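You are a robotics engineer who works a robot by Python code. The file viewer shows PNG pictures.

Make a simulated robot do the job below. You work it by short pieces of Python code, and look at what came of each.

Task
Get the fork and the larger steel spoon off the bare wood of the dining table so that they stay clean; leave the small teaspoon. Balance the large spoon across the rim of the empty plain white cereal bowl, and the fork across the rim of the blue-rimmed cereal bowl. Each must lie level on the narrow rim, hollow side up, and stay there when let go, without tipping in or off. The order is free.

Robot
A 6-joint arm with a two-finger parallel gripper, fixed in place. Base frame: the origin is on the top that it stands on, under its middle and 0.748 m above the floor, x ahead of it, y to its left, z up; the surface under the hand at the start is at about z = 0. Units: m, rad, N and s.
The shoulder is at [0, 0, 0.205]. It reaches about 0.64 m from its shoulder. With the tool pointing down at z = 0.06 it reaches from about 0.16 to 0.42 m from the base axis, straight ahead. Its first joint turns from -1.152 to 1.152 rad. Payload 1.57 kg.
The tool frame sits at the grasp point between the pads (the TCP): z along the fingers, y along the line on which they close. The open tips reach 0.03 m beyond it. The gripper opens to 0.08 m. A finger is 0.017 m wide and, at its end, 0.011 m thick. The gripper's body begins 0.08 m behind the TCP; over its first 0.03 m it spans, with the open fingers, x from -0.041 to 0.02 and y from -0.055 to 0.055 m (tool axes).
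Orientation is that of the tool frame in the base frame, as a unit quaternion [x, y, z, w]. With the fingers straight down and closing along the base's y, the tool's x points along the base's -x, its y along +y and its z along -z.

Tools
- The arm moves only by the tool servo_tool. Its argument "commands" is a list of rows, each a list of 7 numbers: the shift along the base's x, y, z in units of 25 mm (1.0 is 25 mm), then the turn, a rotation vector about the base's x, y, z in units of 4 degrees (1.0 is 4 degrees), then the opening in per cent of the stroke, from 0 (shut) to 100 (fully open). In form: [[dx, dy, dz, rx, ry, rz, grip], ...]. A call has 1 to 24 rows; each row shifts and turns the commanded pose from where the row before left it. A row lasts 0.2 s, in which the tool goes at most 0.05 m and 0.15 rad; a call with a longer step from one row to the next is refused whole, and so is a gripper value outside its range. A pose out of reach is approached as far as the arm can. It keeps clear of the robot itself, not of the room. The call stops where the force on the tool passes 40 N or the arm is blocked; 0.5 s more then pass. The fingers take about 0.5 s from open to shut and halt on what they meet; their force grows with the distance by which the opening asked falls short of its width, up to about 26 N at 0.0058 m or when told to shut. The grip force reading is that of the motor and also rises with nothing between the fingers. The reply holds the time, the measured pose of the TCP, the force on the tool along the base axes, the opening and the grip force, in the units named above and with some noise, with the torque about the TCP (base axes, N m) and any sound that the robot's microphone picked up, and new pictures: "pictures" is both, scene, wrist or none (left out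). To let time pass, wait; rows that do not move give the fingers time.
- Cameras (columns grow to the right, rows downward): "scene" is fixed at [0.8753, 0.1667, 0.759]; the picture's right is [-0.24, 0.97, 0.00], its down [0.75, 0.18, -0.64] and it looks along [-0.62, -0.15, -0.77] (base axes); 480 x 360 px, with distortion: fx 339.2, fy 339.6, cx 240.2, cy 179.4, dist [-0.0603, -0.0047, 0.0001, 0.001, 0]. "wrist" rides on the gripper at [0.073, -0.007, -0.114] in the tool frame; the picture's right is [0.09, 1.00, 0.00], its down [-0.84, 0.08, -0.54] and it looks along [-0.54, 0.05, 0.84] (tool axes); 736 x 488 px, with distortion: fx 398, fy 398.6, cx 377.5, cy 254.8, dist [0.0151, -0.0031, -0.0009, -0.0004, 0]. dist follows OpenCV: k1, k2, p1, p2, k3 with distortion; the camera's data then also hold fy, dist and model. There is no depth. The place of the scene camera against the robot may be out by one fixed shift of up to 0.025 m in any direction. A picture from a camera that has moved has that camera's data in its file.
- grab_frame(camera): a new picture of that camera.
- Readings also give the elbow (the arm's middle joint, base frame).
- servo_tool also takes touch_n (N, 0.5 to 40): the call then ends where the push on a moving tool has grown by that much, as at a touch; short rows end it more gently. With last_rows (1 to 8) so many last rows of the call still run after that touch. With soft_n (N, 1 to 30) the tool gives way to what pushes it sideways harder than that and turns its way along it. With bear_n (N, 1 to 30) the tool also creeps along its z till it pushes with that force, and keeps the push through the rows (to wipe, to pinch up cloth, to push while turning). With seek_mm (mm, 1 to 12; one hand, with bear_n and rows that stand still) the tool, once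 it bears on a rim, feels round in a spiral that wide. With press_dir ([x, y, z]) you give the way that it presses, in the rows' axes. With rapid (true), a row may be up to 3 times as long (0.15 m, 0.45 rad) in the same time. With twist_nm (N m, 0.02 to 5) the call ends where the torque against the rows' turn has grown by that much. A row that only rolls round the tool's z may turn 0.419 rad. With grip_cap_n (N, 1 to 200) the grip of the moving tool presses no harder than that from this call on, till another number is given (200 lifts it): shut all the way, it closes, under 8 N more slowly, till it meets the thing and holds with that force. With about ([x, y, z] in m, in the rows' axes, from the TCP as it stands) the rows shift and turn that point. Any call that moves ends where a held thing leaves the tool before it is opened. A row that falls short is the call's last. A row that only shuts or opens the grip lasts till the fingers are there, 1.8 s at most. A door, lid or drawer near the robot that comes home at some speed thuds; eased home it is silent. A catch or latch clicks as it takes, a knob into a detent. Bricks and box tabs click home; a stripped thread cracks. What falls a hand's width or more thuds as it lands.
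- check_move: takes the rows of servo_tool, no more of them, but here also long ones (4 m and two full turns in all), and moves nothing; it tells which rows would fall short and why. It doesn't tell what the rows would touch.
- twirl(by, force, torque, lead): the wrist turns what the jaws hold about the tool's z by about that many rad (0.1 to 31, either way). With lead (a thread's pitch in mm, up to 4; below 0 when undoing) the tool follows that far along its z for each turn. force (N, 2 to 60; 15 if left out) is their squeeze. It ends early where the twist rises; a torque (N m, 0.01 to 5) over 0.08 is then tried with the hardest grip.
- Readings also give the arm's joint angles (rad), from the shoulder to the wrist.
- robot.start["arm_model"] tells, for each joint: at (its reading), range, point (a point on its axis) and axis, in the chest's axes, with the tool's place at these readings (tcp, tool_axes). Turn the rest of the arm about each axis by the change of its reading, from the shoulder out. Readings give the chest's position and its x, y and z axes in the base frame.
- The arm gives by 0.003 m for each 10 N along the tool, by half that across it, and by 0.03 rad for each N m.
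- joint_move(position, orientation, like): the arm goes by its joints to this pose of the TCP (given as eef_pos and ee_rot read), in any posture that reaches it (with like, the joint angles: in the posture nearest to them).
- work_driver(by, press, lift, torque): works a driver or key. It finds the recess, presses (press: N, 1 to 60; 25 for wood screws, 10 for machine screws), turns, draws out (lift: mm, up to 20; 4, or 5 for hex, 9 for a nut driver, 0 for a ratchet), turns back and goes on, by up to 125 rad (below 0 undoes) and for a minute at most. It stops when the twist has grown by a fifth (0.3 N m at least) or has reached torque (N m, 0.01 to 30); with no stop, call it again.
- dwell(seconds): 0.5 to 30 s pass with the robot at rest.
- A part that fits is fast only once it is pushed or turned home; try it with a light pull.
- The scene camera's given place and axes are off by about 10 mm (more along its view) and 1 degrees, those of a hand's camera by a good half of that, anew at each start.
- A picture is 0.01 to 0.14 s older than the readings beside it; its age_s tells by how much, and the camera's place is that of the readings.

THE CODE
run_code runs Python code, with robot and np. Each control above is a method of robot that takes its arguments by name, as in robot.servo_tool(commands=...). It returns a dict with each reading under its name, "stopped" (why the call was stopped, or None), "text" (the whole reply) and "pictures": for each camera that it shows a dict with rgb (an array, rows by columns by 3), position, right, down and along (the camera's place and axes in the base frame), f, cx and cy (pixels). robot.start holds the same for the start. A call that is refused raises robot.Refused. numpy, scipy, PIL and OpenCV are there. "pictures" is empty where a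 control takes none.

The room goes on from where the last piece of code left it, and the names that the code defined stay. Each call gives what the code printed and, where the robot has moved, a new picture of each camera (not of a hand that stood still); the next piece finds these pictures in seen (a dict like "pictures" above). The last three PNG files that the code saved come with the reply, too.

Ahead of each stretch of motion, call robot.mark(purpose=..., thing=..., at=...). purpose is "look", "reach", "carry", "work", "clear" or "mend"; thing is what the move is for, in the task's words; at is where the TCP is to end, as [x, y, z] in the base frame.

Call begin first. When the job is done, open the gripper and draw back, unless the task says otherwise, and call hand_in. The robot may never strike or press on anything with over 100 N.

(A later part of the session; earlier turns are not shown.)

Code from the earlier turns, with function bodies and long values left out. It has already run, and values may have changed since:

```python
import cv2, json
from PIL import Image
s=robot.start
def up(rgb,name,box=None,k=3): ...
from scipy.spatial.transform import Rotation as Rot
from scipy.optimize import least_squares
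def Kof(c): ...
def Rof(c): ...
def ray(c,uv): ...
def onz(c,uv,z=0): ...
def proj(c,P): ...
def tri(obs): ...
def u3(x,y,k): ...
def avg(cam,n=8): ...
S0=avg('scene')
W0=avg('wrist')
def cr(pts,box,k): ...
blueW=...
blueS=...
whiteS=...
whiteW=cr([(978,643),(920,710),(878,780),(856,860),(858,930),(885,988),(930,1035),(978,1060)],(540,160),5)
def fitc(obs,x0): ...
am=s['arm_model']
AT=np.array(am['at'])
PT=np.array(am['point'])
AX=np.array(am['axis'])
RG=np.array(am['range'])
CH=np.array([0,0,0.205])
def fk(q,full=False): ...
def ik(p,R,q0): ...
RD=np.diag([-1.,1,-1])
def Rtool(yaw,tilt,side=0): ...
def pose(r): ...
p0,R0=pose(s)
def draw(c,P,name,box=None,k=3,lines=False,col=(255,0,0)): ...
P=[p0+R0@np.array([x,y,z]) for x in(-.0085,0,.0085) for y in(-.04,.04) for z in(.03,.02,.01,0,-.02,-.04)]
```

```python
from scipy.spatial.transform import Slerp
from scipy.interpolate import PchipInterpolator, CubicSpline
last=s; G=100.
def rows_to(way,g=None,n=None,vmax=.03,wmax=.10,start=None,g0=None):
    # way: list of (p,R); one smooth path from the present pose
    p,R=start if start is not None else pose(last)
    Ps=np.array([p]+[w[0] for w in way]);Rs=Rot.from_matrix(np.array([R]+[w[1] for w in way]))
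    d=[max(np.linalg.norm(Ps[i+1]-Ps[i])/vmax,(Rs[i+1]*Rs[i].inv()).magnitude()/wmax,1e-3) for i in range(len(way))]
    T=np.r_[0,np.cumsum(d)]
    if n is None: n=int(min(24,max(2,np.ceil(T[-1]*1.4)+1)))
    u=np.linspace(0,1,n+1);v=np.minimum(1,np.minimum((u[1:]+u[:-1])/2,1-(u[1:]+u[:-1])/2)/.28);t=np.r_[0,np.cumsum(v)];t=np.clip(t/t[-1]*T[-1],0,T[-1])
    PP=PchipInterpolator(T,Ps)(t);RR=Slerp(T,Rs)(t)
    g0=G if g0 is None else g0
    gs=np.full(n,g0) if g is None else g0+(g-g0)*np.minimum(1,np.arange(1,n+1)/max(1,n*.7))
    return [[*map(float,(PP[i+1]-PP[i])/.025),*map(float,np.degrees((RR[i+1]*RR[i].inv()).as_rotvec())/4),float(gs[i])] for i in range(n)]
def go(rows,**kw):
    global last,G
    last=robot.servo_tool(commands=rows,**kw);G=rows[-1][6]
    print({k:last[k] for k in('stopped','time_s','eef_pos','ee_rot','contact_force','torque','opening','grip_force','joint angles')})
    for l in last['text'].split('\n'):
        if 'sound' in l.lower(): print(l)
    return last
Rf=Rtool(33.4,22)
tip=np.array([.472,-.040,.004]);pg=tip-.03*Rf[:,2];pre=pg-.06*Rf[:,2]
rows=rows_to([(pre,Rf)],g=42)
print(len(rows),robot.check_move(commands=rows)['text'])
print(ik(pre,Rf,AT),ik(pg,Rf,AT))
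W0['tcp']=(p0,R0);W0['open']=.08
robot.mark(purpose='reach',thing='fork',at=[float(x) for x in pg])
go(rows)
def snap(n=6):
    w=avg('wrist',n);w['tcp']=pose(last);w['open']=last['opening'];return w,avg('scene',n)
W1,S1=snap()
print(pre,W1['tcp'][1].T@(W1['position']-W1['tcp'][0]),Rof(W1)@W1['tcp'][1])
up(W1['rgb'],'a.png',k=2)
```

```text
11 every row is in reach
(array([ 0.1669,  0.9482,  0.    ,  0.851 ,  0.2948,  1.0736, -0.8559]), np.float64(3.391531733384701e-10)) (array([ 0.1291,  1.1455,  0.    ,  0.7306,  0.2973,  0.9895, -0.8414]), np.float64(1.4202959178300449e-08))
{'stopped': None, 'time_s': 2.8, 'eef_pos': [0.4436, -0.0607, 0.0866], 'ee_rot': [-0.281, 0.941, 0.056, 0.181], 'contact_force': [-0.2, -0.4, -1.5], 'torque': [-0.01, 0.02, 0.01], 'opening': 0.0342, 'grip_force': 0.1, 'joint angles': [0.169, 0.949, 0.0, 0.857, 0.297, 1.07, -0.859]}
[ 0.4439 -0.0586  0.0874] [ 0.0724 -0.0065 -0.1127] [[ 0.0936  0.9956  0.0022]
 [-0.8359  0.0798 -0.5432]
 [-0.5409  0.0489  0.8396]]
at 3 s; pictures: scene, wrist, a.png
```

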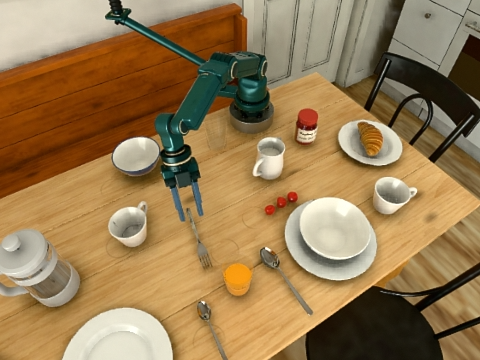

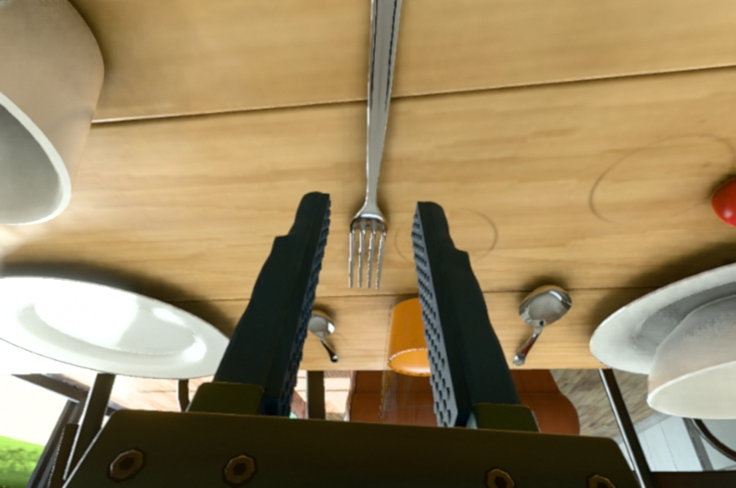

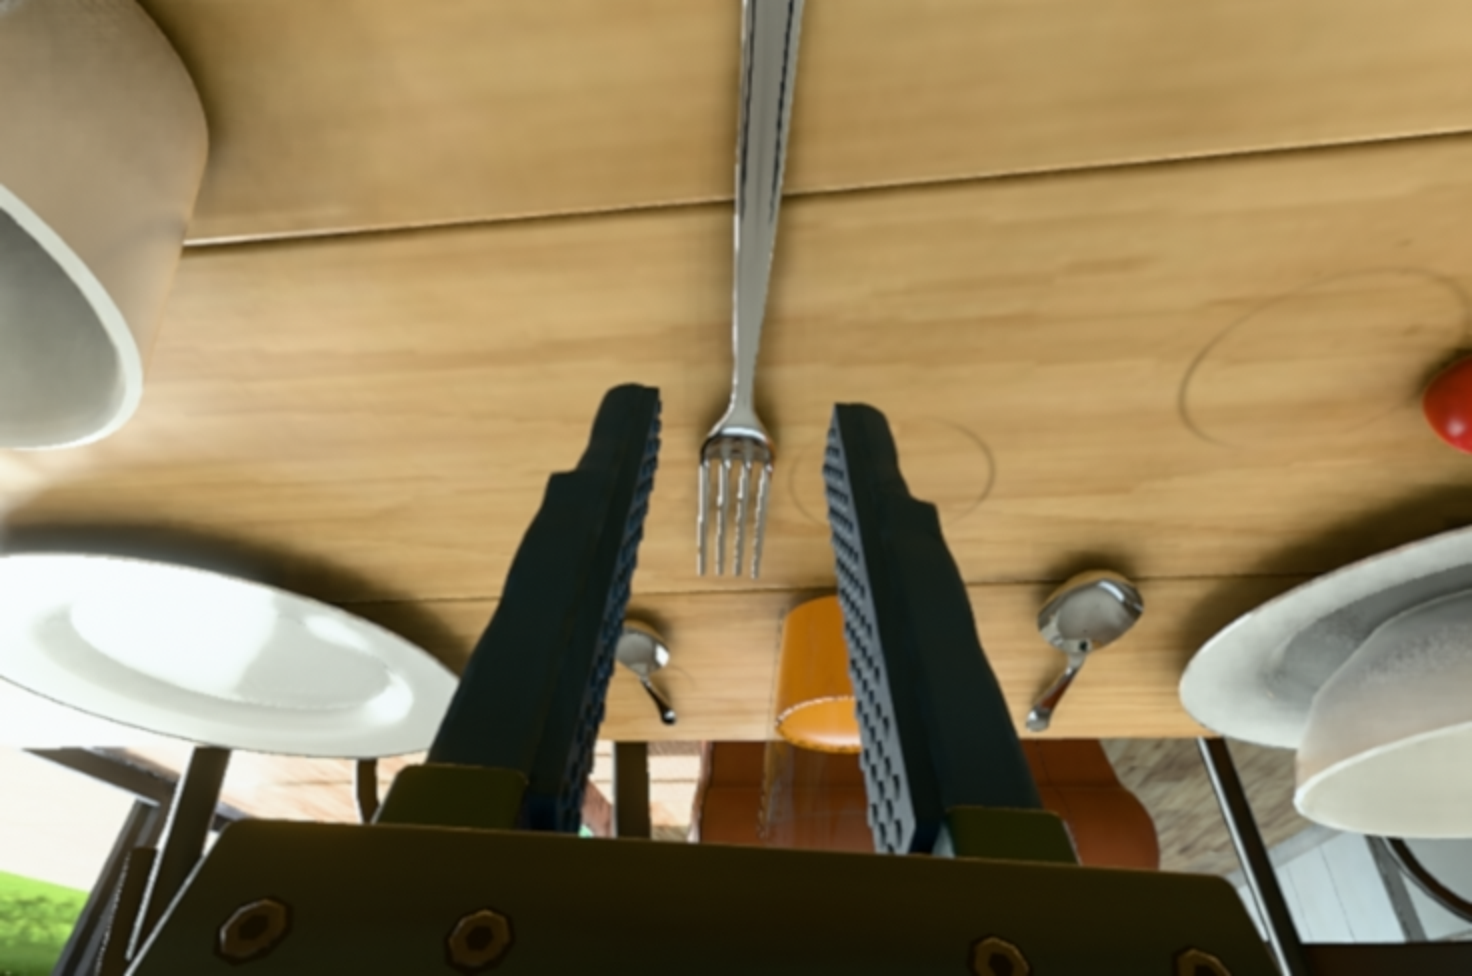

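```python
f=robot.grab_frame(camera='wrist');print({k:v for k,v in f.items() if k!='pictures'});print(f['pictures']['wrist']['position'],W1['position'])
def ortho(c,box,z=0,res=.0005):
    xs=np.arange(box[0],box[1],res);ys=np.arange(box[2],box[3],res)
    X,Y=np.meshgrid(xs,ys,indexing='ij');P=np.c_[X.ravel(),Y.ravel(),np.full(X.size,z)]
    uv=pj(c,P).reshape(*X.shape,2).astype(np.float32)
    return cv2.remap(c['rgb'],uv[...,0],uv[...,1],cv2.INTER_CUBIC)
def pj(c,P):
    q=(np.array(P,float).reshape(-1,3)-np.array(c['position']))@Rof(c).T
    x=q[:,0]/q[:,2];y=q[:,1]/q[:,2];r2=x*x+y*y;k1,k2,p1,p2,k3=c['dist']
    m=1+k1*r2+k2*r2*r2
    o=np.c_[(x*m+2*p1*x*y+p2*(r2+2*x*x))*c['f']+c['cx'],(y*m+p1*(r2+2*y*y)+2*p2*x*y)*c['fy']+c['cy']]
    o[(q[:,2]<=0)|(r2>4)]=-9999
    return o
B=(.2,.7,-.35,.3)
for c,n in((S0,'a'),(W0,'b'),(W1,'c')):
    o=ortho(c,B).astype(float);o=np.clip(o+1.5*(o-cv2.GaussianBlur(o,(0,0),12)),0,255).astype(np.uint8)
    Image.fromarray(o).save(n+'.png')
```

```text
{'stopped': None, 'text': 'taken', 'taken': ''}
[ 0.3561 -0.1263  0.1642] [ 0.3561 -0.1263  0.1642]
at 3 s; pictures: a.png, b.png, c.png
```

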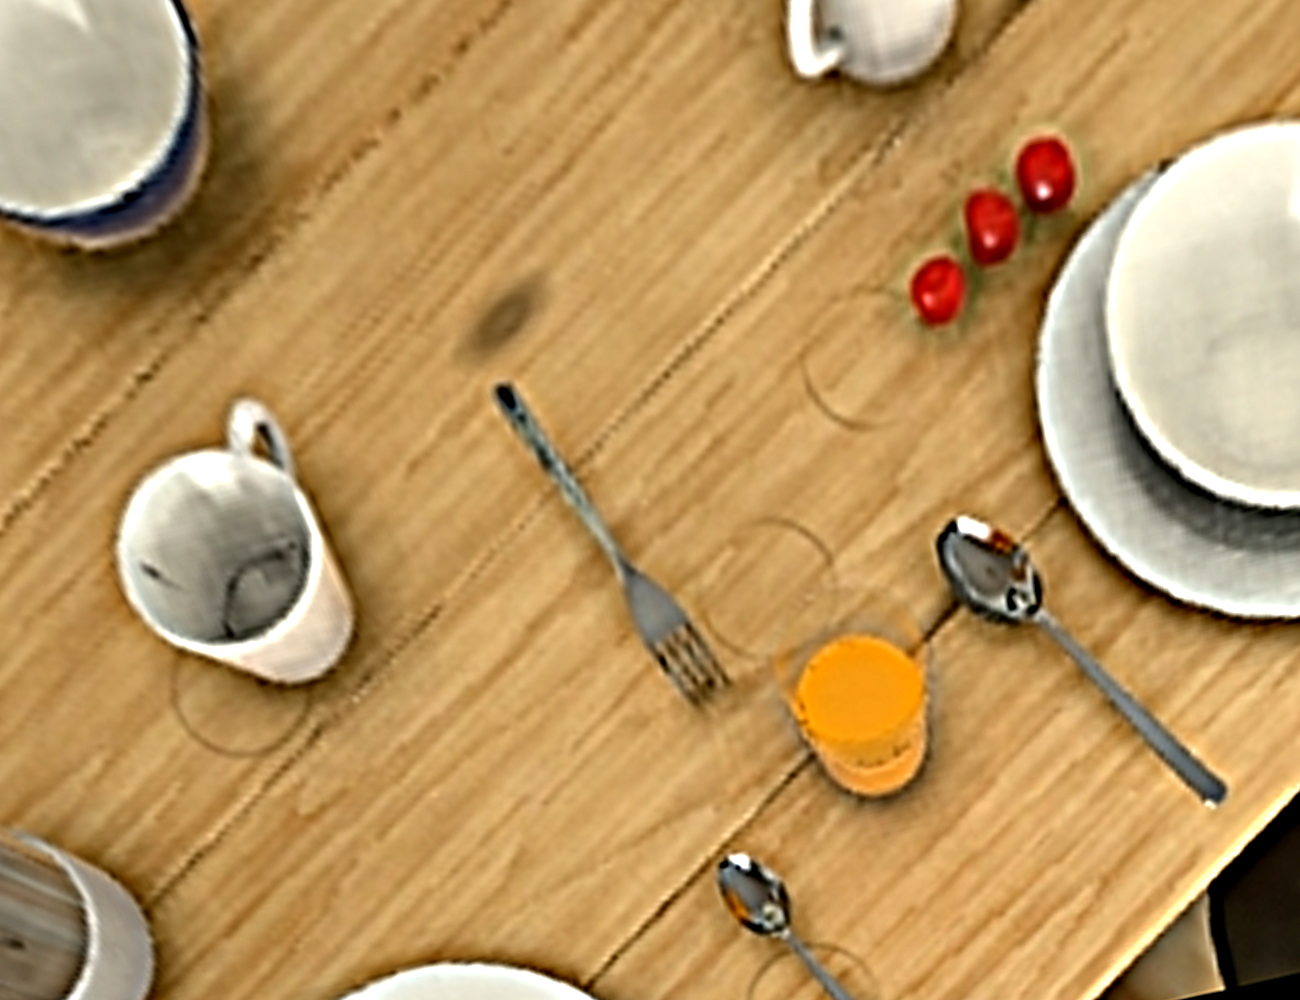

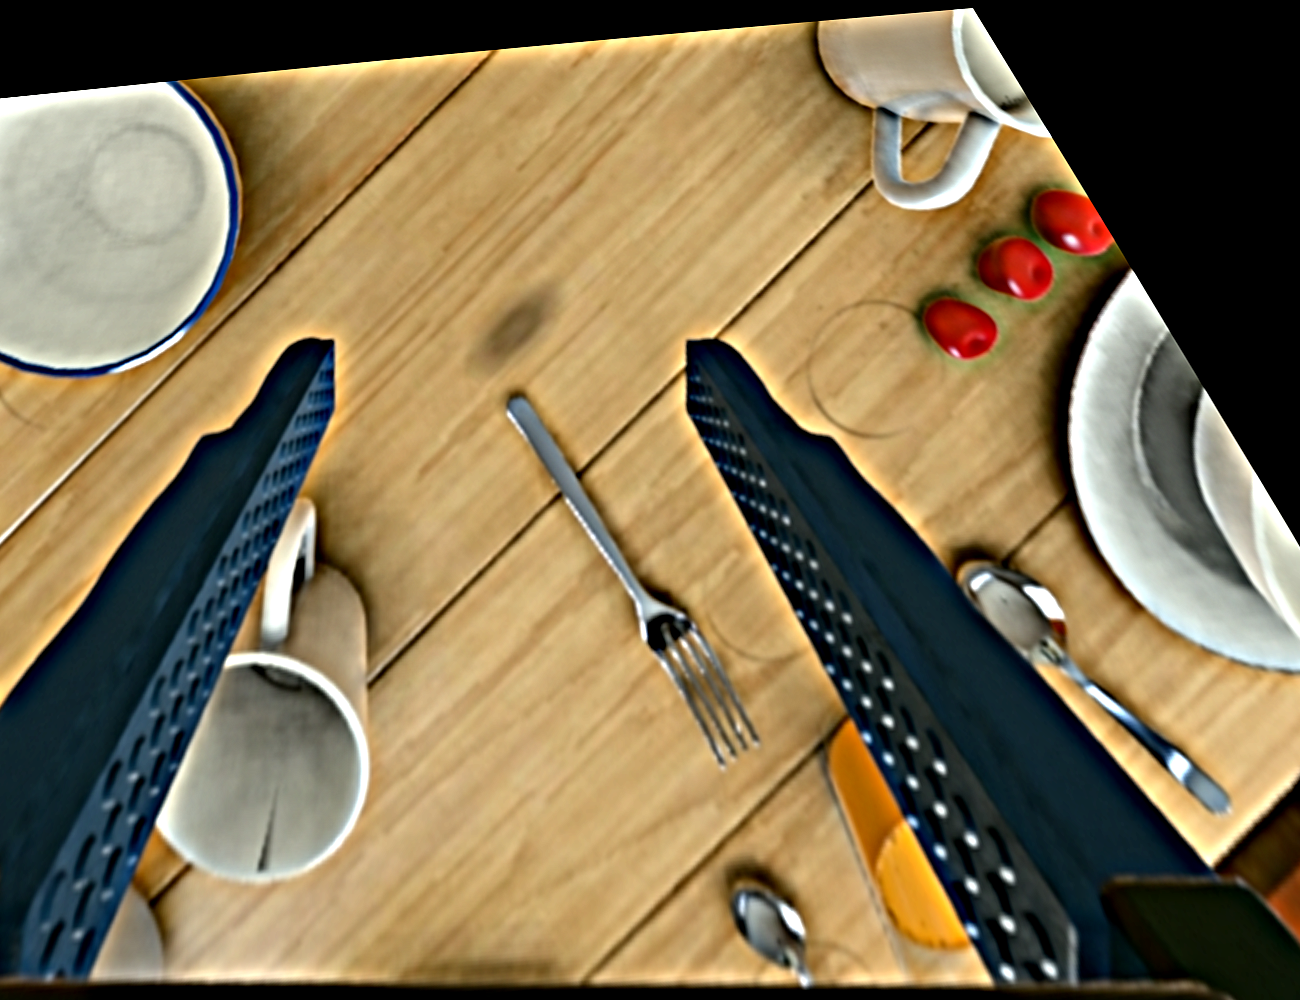

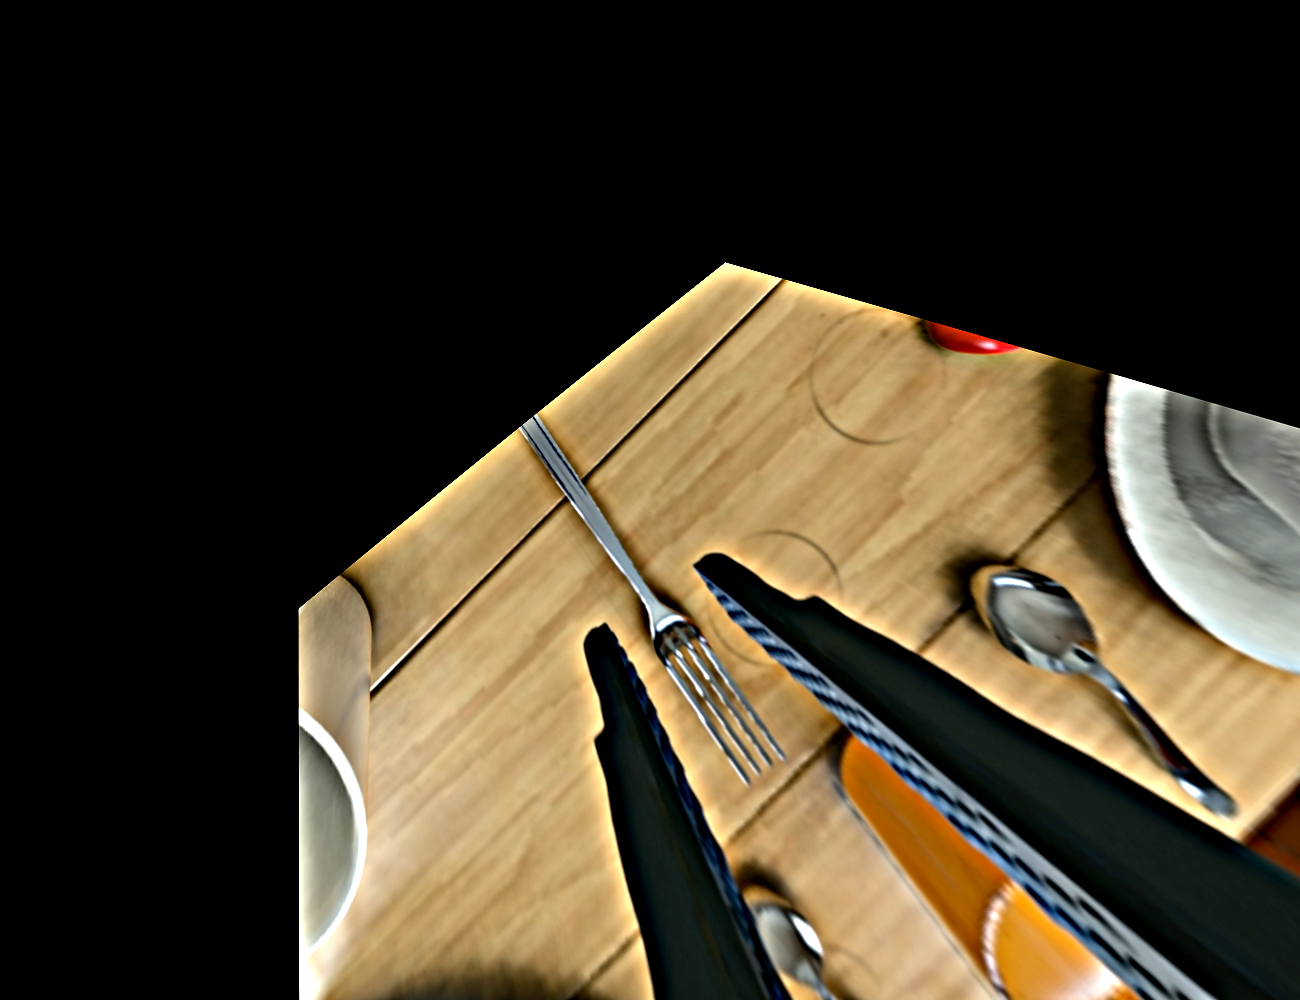

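```python
for W,q in((W0,AT),(W0,s['joint angles']),(W1,last['joint angles'])):
    p,R=fk(q);print(p,R.T@(W['position']-p),(Rof(W)@R).ravel())
def orth(M):
    U,_,V=np.linalg.svd(M);return U@V
p,R=fk(AT);R=orth(R);CP=R.T@(W0['position']-p);CR=orth(Rof(W0))@R
def toolof(W):
    R=orth(Rof(W)).T@CR;return W['position']-R@CP,R
print(toolof(W1),Rf)
up(W1['rgb'],'a.png',(290,170,460,310),7)
up(S1['rgb'],'b.png',(160,170,240,280),11)
up(W1['rgb'],'c.png',(490,250,736,430),5)
```

```text
[ 0.2942 -0.0979  0.2085] [ 0.0715 -0.0074 -0.1136] [ 0.0926  0.9958 -0.0011 -0.837   0.0773 -0.5417 -0.5393  0.051   0.8406]
[ 0.294  -0.0977  0.2084] [ 0.0715 -0.0076 -0.1136] [ 0.0921  0.9958 -0.0009 -0.8364  0.0769 -0.5427 -0.5403  0.0507  0.84  ]
[ 0.4431 -0.0591  0.0858] [ 0.0724 -0.0081 -0.1137] [ 0.0921  0.9958  0.0013 -0.8369  0.0782 -0.5418 -0.5395  0.0488  0.8405]
(array([ 0.4429, -0.0604,  0.0856]), array([[-0.7755, -0.5487,  0.3123],
       [-0.5088,  0.836 ,  0.2054],
       [-0.3738,  0.0004, -0.9275]])) [[-0.7741 -0.5505  0.3127]
 [-0.5104  0.8348  0.2062]
 [-0.3746  0.     -0.9272]]
at 3 s; pictures: a.png, b.png, c.png
```

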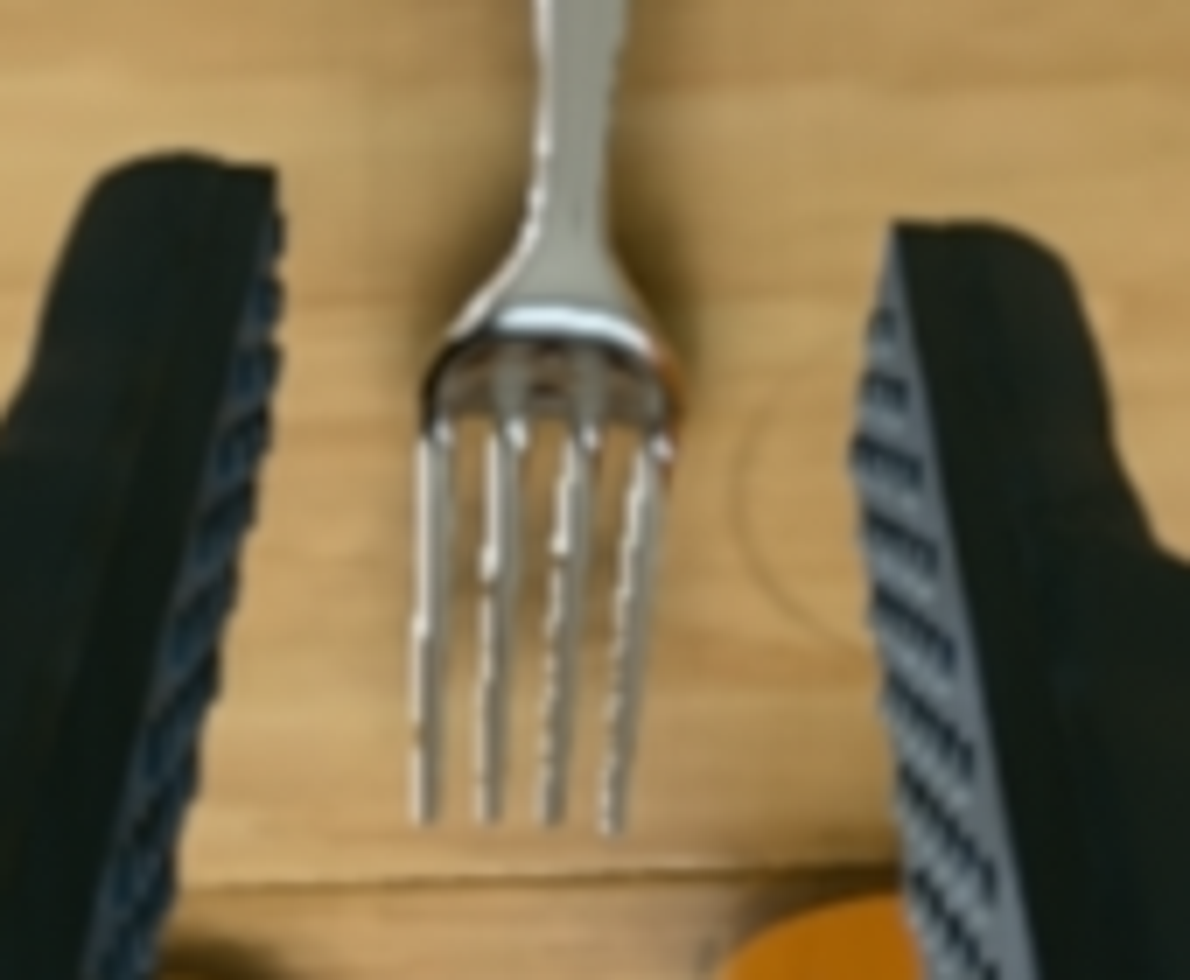

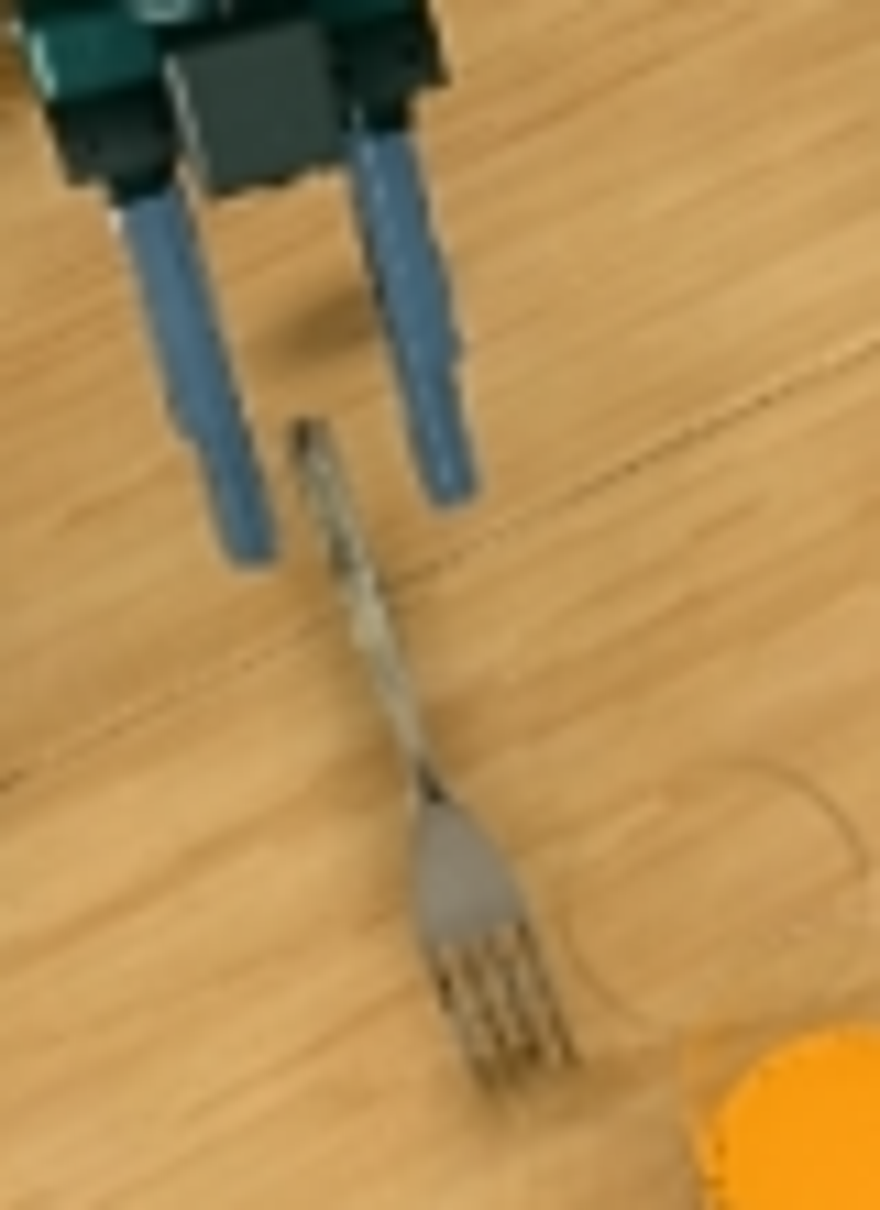

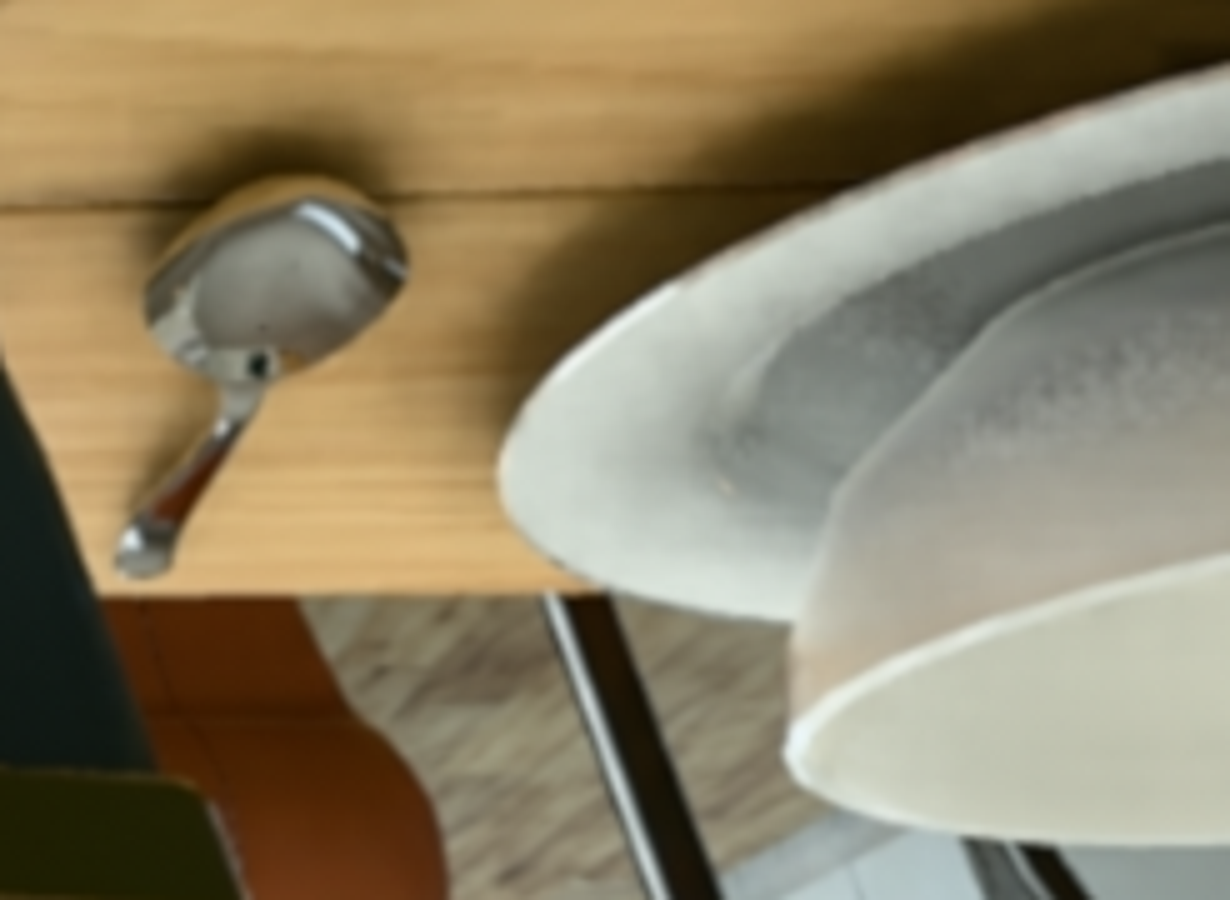

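```python
CP=np.array([.0724,-.0072,-.1136])
def fuse(W,r):
    a=pose(r);b=fk(r['joint angles']);c=toolof(W)
    return (a[0]+2*b[0]+c[0])/4,orth(a[1]+2*b[1]+c[1])
W0['tool']=fuse(W0,s);W1['tool']=fuse(W1,last);W1['open']=.0339
V={'S':S0,'W0':W0,'W1':W1}
def cam(name,X):
    c=dict(V[name])
    if name[0]=='S':
        c['position']=np.array(S0['position'])+X['sp'];M=orth(Rof(S0))@Rot.from_rotvec(X['sr']).as_matrix()
    else:
        p,R=tool(name,X);c['position']=p+R@(CP+X['hp']);M=CR@Rot.from_rotvec(X['hr']).as_matrix()@R.T
    c['right'],c['down'],c['along']=M;return c
def tool(name,X):
    p,R=V[name]['tool']
    return p+X.get('p'+name,np.zeros(3)),Rot.from_rotvec(X.get('r'+name,np.zeros(3))).as_matrix()@R
def woodmask(c):
    h=cv2.cvtColor(cv2.GaussianBlur(c['rgb'],(0,0),1.0),cv2.COLOR_RGB2HSV).astype(int)
    m=(h[...,0]>=14)&(h[...,0]<=23)&(h[...,1]>85)&(h[...,1]<185)&(h[...,2]>120)
    return cv2.erode(m.astype(np.uint8)*255,np.ones((5,5),np.uint8),borderValue=0)
def patches(a,b,X,box,blur,half=26,step=36,sr=18,res=.0005,thr=.6):
    ca,cb=cam(a,X),cam(b,X);z=X['zt'][0];I=[];Ms=[]
    for c in(ca,cb):
        o=np.log(ortho(c,box,z,res).astype(np.float32).mean(2)+5);m=ortho({**c,'rgb':woodmask(c)},box,z,res)>250
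        mf=m.astype(np.float32);bl=lambda sg:cv2.GaussianBlur(o*mf,(0,0),sg)/(cv2.GaussianBlur(mf,(0,0),sg)+1e-6)
        I.append(np.clip(bl(blur)-bl(blur*3+2),-.05,.05));Ms.append(m)
    out=[];M=Ms[0]&Ms[1]
    for i in range(half+sr,M.shape[0]-half-sr,step):
        for j in range(half+sr,M.shape[1]-half-sr,step):
            if M[i-half:i+half+1,j-half:j+half+1].mean()<.97: continue
            r=cv2.matchTemplate(I[1][i-half-sr:i+half+sr+1,j-half-sr:j+half+sr+1],I[0][i-half:i+half+1,j-half:j+half+1],cv2.TM_CCOEFF_NORMED)
            u,v=np.unravel_index(r.argmax(),r.shape)
            if r.max()<thr or min(u,v)<1 or max(u,v)>2*sr-1: continue
            g=np.array([r[u+1,v]-r[u-1,v],r[u,v+1]-r[u,v-1]])/2;hx=(r[u+1,v+1]+r[u-1,v-1]-r[u+1,v-1]-r[u-1,v+1])/4
            H=-np.array([[r[u+1,v]+r[u-1,v]-2*r[u,v],hx],[hx,r[u,v+1]+r[u,v-1]-2*r[u,v]]],float)
            if np.linalg.eigvalsh(H)[0]<=1e-4: continue
            d=np.clip(np.linalg.solve(H,g),-1.5,1.5)
            Pa=[box[0]+i*res,box[2]+j*res,z];Pb=[box[0]+(i+u-sr+d[0])*res,box[2]+(j+v-sr+d[1])*res,z]
            C=np.linalg.inv(H)*(1.02-r.max())*.15*res**2+np.eye(2)*.00025**2
            out.append((pj(ca,Pa)[0],pj(cb,Pb)[0],np.linalg.cholesky(np.linalg.inv(C)).T))
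    return (a,b,*[np.array(x) for x in zip(*out)]) if out else None
PRI={'sp':(np.zeros(3),.012),'sr':(np.zeros(3),.015),'hp':(np.zeros(3),.004),'hr':(np.zeros(3),.008),'zt':(np.zeros(1),.0007),'fw':(np.array([.0075,-.0075,.03]),np.array([.0007,.0007,.0007]))}
def addview(n,W):
    V[n]=W;PRI['p'+n]=(np.zeros(3),.0005);PRI['r'+n]=(np.zeros(3),.0012)
addview('W0',W0);addview('W1',W1)
PRI['blue']=(np.array([.29,-.275,.06,.066]),.05);PRI['white']=(np.array([.403,.284,.067,.085]),.05)
whiteW1=cr([(1228,552),(1120,578),(1020,610),(930,645),(860,682),(810,715),(785,752),(800,785),(850,808),(930,826),(1020,838),(1120,844),(1220,845)],(490,250),5)
RIM=[('blue','S',blueS,.001),('blue','W0',blueW,.0005),('white','S',whiteS,.001),('white','W0',whiteW,.001),('white','W1',whiteW1,.001)]
TIP=[('W0',0,-1,cr([(613,113)],(170,170),6)),('W0',1,-1,cr([(629,325)],(170,170),6)),('W0',0,1,cr([(256,157)],(430,180),6)),('W0',1,1,cr([(206,360)],(430,180),6)),
     ('W1',0,-1,cr([(277,167)],(290,170),7)),('W1',0,1,cr([(892,221)],(290,170),7)),('W1',1,1,cr([(852,460)],(290,170),7))]
# finger ends in the scene picture: front edge, middle of the finger's thickness
STIP=[('W0',-1,cr([(258,652)],(150,80),12)),('W0',1,cr([(680,722)],(150,80),12)),('W1',-1,cr([(253,570)],(160,170),11)),('W1',1,cr([(455,505)],(160,170),11))]
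PTS={'t1':[('W0',cr([(647,966)],(340,210),6)),('W1',cr([(424,828)],(290,170),7))],'t4':[('W0',cr([(745,930)],(340,210),6)),('W1',cr([(611,838)],(290,170),7)),('S',cr([(578,1068)],(160,170),11))],
     'send':[('W0',cr([(524,1177)],(540,160),5)),('W1',cr([(140,578)],(490,250),5)),('S',cr([(500,1015)],(240,170),7))]}
for k,o in PTS.items(): PRI[k]=(tri([(V[n],uv) for n,uv in o])[0],.1)
def resid(X,PM):
    C={n:cam(n,X) for n in V};r={}
    r['pri']=np.concatenate([(X[k]-m)/sg for k,(m,sg) in PRI.items()])
    for a,b,ua,ub,L in PM:
        d=(onz(C[a],ua,X['zt'][0])-onz(C[b],ub,X['zt'][0]))[:,:2];r[a+b]=np.einsum('nij,nj->ni',L,d).ravel()
    for k,n,uv,sg in RIM:
        x=X[k];r[k+n]=(np.linalg.norm(onz(C[n],uv,x[2])[:,:2]-x[:2],axis=1)-x[3])/sg
    t=[]
    for n,e,sd,uv in TIP:
        p,R=tool(n,X);t.append((pj(C[n],p+R@np.array([X['fw'][e],sd*V[n]['open']/2,X['fw'][2]]))-uv).ravel()/.8)
    r['tip']=np.concatenate(t);t=[]
    for n,sd,uv in STIP:
        p,R=tool(n,X);t.append((pj(C['S'],p+R@np.array([X['fw'][1],sd*(V[n]['open']/2+.0045),X['fw'][2]]))-uv).ravel()/.6)
    r['stip']=np.concatenate(t)
    r['pts']=np.concatenate([(pj(C[n],X[k])-uv).ravel()/.7 for k,o in PTS.items() for n,uv in o])
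    return r
def solve(X,PM):
    ks=list(PRI);sz=np.cumsum([0]+[len(PRI[k][0]) for k in ks]);un=lambda x:{k:x[sz[i]:sz[i+1]] for i,k in enumerate(ks)}
    o=least_squares(lambda x:np.concatenate(list(resid(un(x),PM).values())),np.concatenate([X.get(k,PRI[k][0]) for k in ks]),loss='soft_l1',f_scale=1.5,x_scale=.001,max_nfev=40)
    return un(o.x),un(np.sqrt(np.diag(np.linalg.inv(o.jac.T@o.jac))))
X={k:v[0].copy() for k,v in PRI.items()}
X,SD=solve(X,[])
for it in range(3):
    PM=[m for m in(patches('W0','W1',X,B,1.5,sr=12 if it==0 else 7),patches('S','W0',X,B,3,half=36,step=50,sr=12 if it==0 else 7),patches('S','W1',X,B,3,half=36,step=50,sr=12 if it==0 else 7)) if m]
    X,SD=solve(X,PM)
for k in X: print(k,X[k],SD[k])
print({k:(len(v),round(float(np.sqrt(np.mean(v**2))),2)) for k,v in resid(X,PM).items()})
```

```text
sp [-0.0185 -0.0015  0.0012] [0.0023 0.0019 0.0027]
sr [-0.0051  0.0211  0.0051] [0.001  0.0012 0.0028]
hp [ 0.0019  0.0028 -0.0035] [0.0006 0.0004 0.0009]
hr [-0.0032 -0.0021  0.001 ] [0.0012 0.001  0.0027]
zt [-0.] [0.0006]
fw [ 0.0077 -0.0082  0.0296] [0.0005 0.0006 0.0007]
pW0 [ 0.0012  0.0004 -0.0005] [0.0009 0.0005 0.0006]
rW0 [-0.0002 -0.0001  0.0004] [0.001  0.0009 0.0009]
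pW1 [-0.001  -0.0004  0.0006] [0.0009 0.0005 0.0005]
rW1 [ 0.0002  0.0003 -0.0002] [0.0009 0.0009 0.0009]
blue [ 0.2891 -0.2757  0.0592  0.0676] [0.0012 0.001  0.0007 0.0003]
white [0.4041 0.2874 0.0664 0.0845] [0.0014 0.0015 0.0006 0.0004]
t1 [0.5606 0.008  0.0209] [0.0028 0.0016 0.002 ]
t4 [0.5504 0.0245 0.0201] [0.0016 0.0011 0.0011]
send [0.6002 0.2638 0.0025] [0.0018 0.0019 0.0011]
{'pri': (45, 0.7), 'W0W1': (148, 0.54), 'SW0': (210, 0.8), 'SW1': (76, 0.46), 'blueS': (14, 0.57), 'blueW0': (19, 0.36), 'whiteS': (18, 1.32), 'whiteW0': (8, 0.33), 'whiteW1': (13, 1.32), 'tip': (14, 1.02), 'stip': (8, 1.13), 'pts': (16, 0.28)}
at 3 s; pictures: none, as the robot has not moved
```

```python
C={n:cam(n,X) for n in V}
w0=lambda *p:(C['W0'],cr([p],(340,210),6));w1=lambda *p:(C['W1'],cr([p],(290,170),7));sc=lambda *p:(C['S'],cr([p],(160,170),11))
F={'end':tri([w0(198,100),sc(303,418)]),'neck':tri([w0(508,617),w1(567,225),sc(432,795)]),'root':tri([w0(588,722),w1(545,420),sc(478,932)]),'tip':tri([w0(696,948),w1(518,830),sc(537,1087)])}
E=F['end'][0];T=F['tip'][0];u=(T-E)*[1,1,0];u/=np.linalg.norm(u);nrm=np.array([-u[1],u[0],0])
print('yaw',np.degrees(np.arctan2(u[1],u[0])))
for k,(p,e) in F.items(): print(k,p,e,'s',(p-E)@u,'lat',(p-E)@nrm)
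for (l,r,y) in ((742,803,2),(738,792,100),(735,781,200),(733,765,300),(732,755,380)):
    for z in(.005,.01,.015):
        P=onz(C['W1'],[u3(l,y,2),u3(r,y,2)],z);print(y,z,((P-E)@u),((P-E)@nrm))
print(tool('W1',X))
th=np.linspace(0,2*np.pi,90);circ=lambda x:np.c_[x[0]+x[3]*np.cos(th),x[1]+x[3]*np.sin(th),np.full(90,x[2])]
draw(C['S'],circ(X['white']),'a.png',(280,180,390,290),9)
draw(C['W1'],circ(X['white']),'b.png',(600,320,736,430),8)
up(W1['rgb'],'c.png',(320,0,430,230),5)
```

```text
yaw 34.008285383578055
end [ 0.3967 -0.0907  0.0029] [0.0003, 0.0003] s 0.0 lat 0.0
neck [ 0.4902 -0.0279  0.0083] [0.0002, 0.0002, 0.0002] s 0.11260655131616487 lat -0.0001912229851845291
root [ 0.5178 -0.009   0.0028] [0.0006, 0.0007, 0.0003] s 0.14602500390179682 lat 3.678929345585472e-05
tip [0.5564 0.017  0.0194] [0.0005, 0.0001, 0.0006] s 0.19264465589047566 lat -1.9528679793770914e-18
2 0.005 [0.0089 0.0079] [-0.0065  0.0047]
2 0.01 [0.0068 0.0059] [-0.0064  0.0045]
2 0.015 [0.0048 0.0038] [-0.0063  0.0042]
100 0.005 [0.0269 0.0259] [-0.0063  0.0047]
100 0.01 [0.0243 0.0234] [-0.0062  0.0045]
100 0.015 [0.0217 0.0208] [-0.0061  0.0042]
200 0.005 [0.0496 0.0486] [-0.0057  0.0047]
200 0.01 [0.0463 0.0453] [-0.0056  0.0045]
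200 0.015 [0.043 0.042] [-0.0055  0.0042]
300 0.005 [0.0781 0.0772] [-0.0047  0.0035]
300 0.01 [0.0739 0.0731] [-0.0047  0.0033]
300 0.015 [0.0697 0.0689] [-0.0046  0.0031]
380 0.005 [0.1068 0.1061] [-0.0035  0.003 ]
380 0.01 [0.1018 0.1011] [-0.0035  0.0028]
380 0.015 [0.0967 0.096 ] [-0.0035  0.0026]
(array([ 0.4423, -0.0602,  0.0866]), array([[-0.7759, -0.5491,  0.3105],
       [-0.5087,  0.8357,  0.2069],
       [-0.3731,  0.0026, -0.9278]]))
at 3 s; pictures: a.png, b.png, c.png
```

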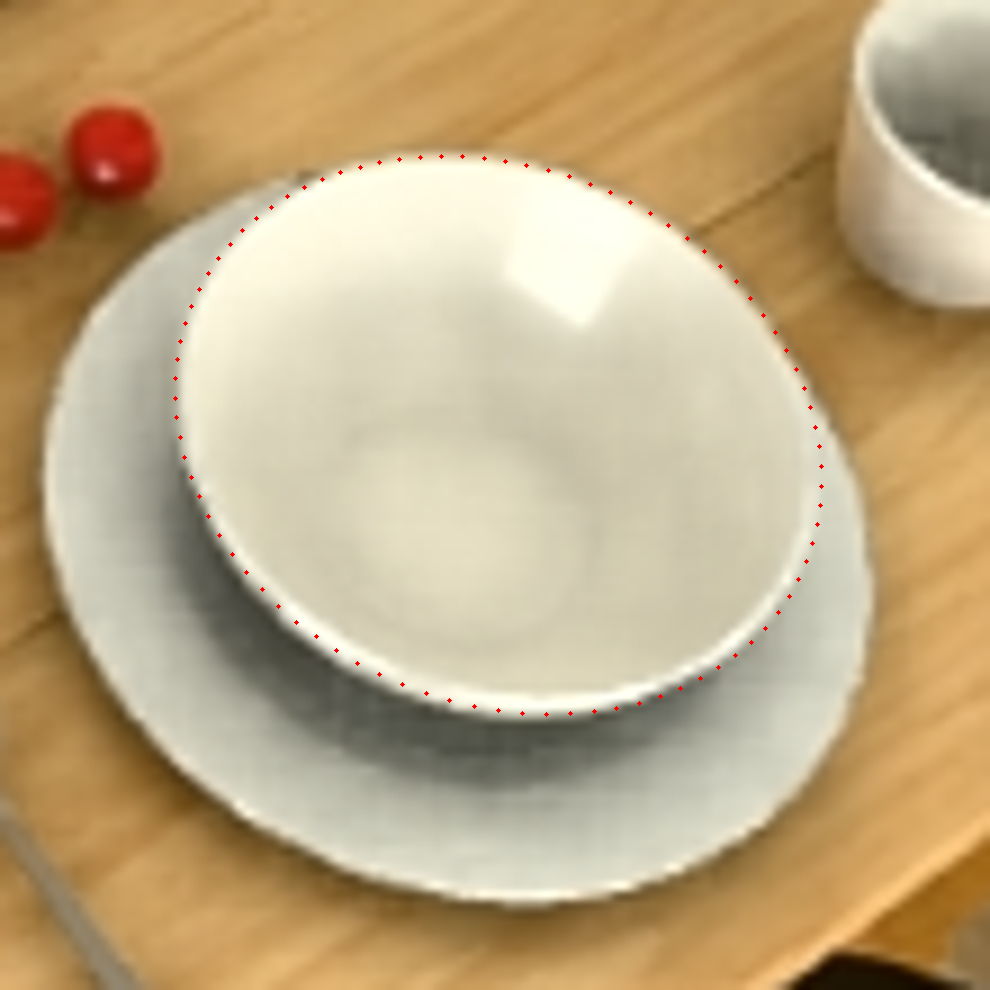

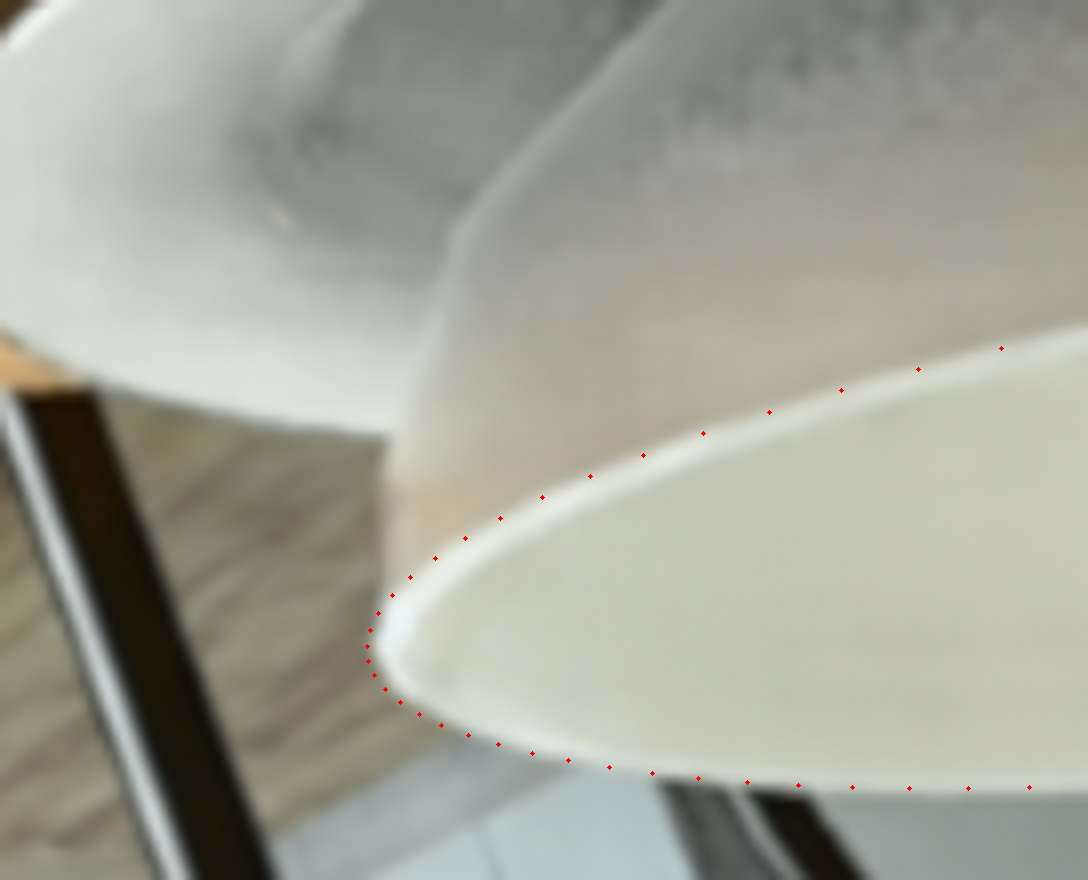

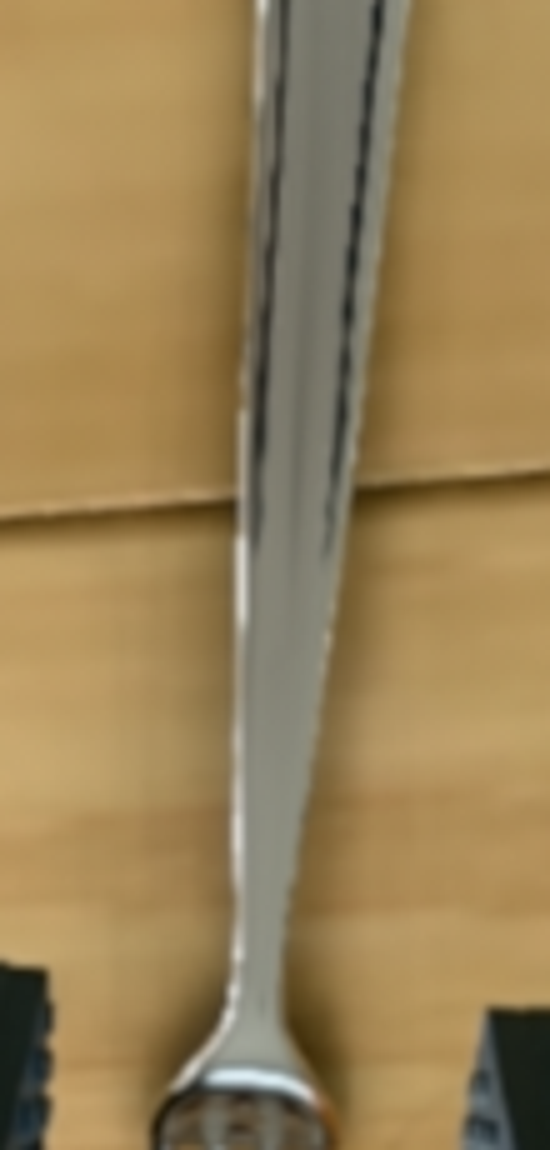

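```python
Ef=E+nrm*(-.0005);Ef[2]=0;uf=u.copy()
Rf=Rtool(34.2,22)
tip=Ef+uf*.087+[0,0,.0048];pg=tip-.03*Rf[:,2]
print(pg)
rows=rows_to([(pg,Rf)],g=28,start=tool('W1',X),vmax=.014)
go(rows)
W2,S2=snap();W2['tool']=fuse(W2,last);print(W2['tool'])
up(W2['rgb'],'a.png',(260,0,490,330),4)
```

```text
[ 0.4598 -0.0488  0.0326]
{'stopped': None, 'time_s': 4.5, 'eef_pos': [0.4606, -0.0466, 0.0302], 'ee_rot': [-0.29, 0.937, 0.057, 0.185], 'contact_force': [0.5, 0.0, 0.5], 'torque': [-0.02, 0.02, 0.0], 'opening': 0.0219, 'grip_force': 0.0, 'joint angles': [0.138, 1.138, 0.0, 0.75, 0.312, 0.983, -0.874]}
(array([ 0.4608, -0.0474,  0.0306]), array([[-0.7646, -0.5632,  0.3134],
       [-0.5209,  0.8263,  0.2141],
       [-0.3796,  0.0005, -0.9252]]))
at 5 s; pictures: scene, wrist, a.png
```

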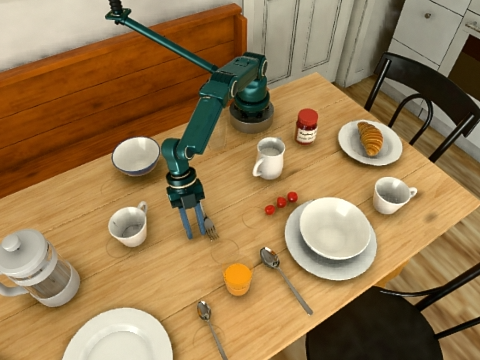

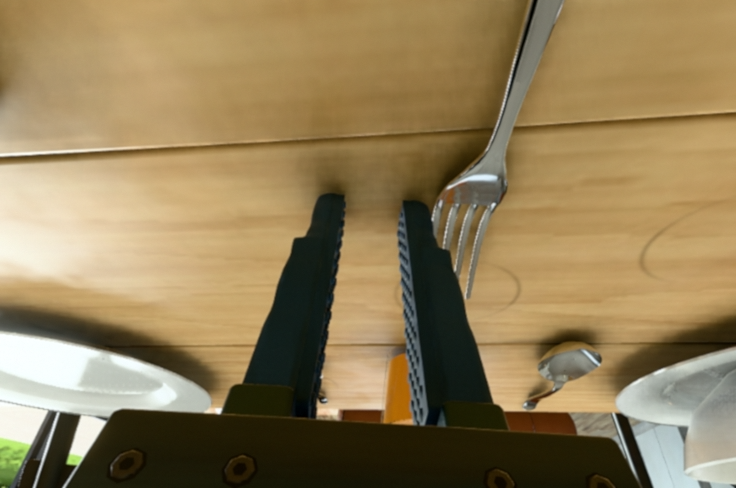

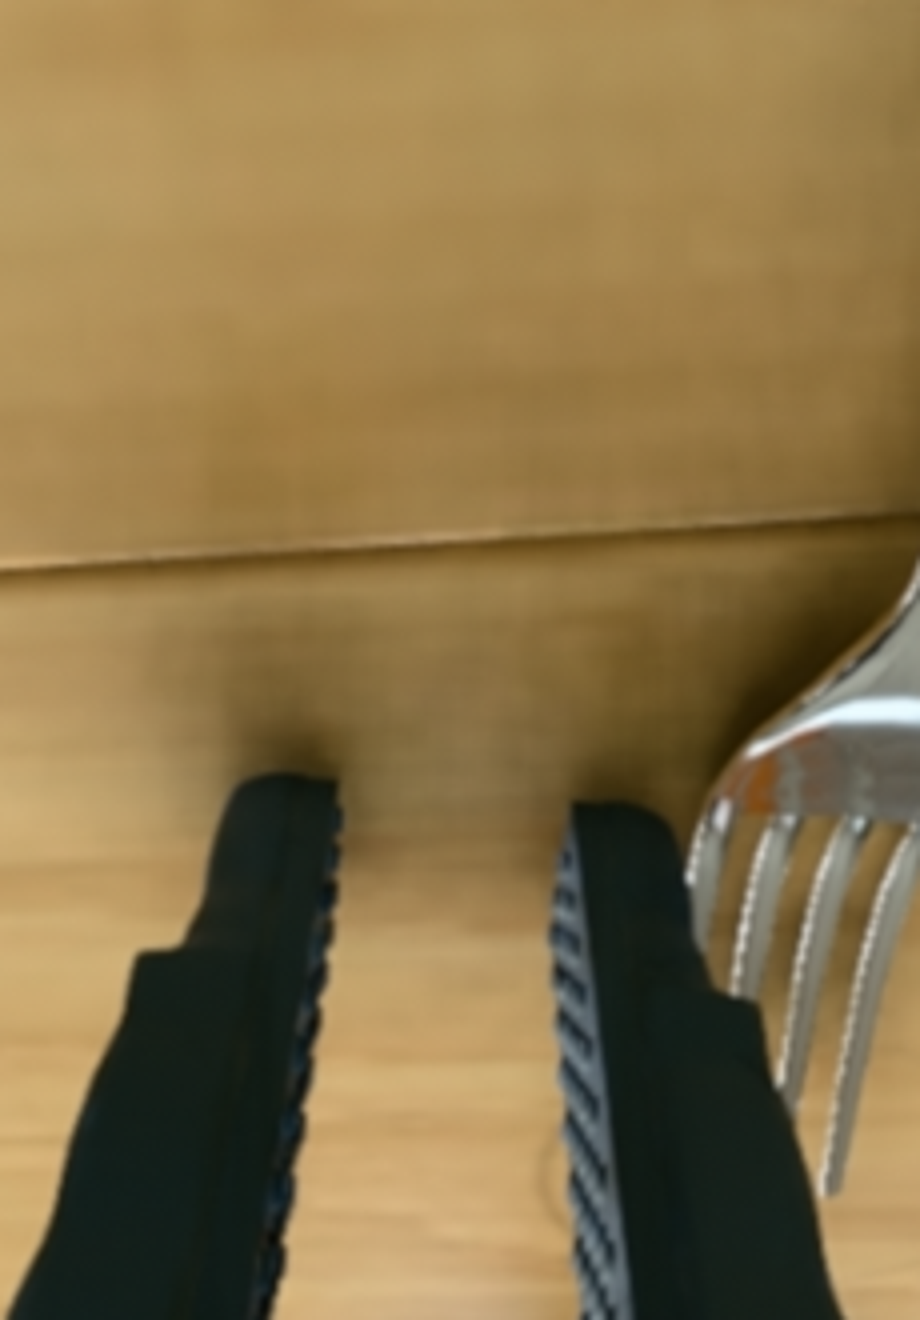

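```python
print(last['text'])
W2,S2=snap();W2['tool']=fuse(W2,last);W2['open']=.0222;addview('W2',W2)
up(W2['rgb'],'a.png',(400,0,600,320),4)
up(S2['rgb'],'b.png',(160,160,250,260),11)
d=np.abs(S2['rgb'].astype(int)-S0['rgb'].astype(int)).max(2)
up(np.hstack([S2['rgb'],np.repeat(np.clip(d*4,0,255).astype(np.uint8)[...,None],3,2)]),'c.png',k=2)
```

```text
time_s: 4.5
eef_pos: [0.4606, -0.0466, 0.0302]
ee_rot: [-0.29, 0.937, 0.057, 0.185]
contact_force: [0.5, 0.0, 0.5]
torque: [-0.02, 0.02, 0.0]
opening: 0.0219
grip_force: 0.0
joint angles: [0.138, 1.138, 0.0, 0.75, 0.312, 0.983, -0.874]
elbow: [0.2144, -0.0296, 0.2814]
joints allow a turn about the tool's z of: [3.84, -2.094]
chest position: [0.0007, -0.0006, 0.2052]
chest axes: [[1.0, 0.0, 0.0], [0.0, 1.0, 0.0], [0.0, 0.0, 1.0]]
at 5 s; pictures: a.png, b.png, c.png
```

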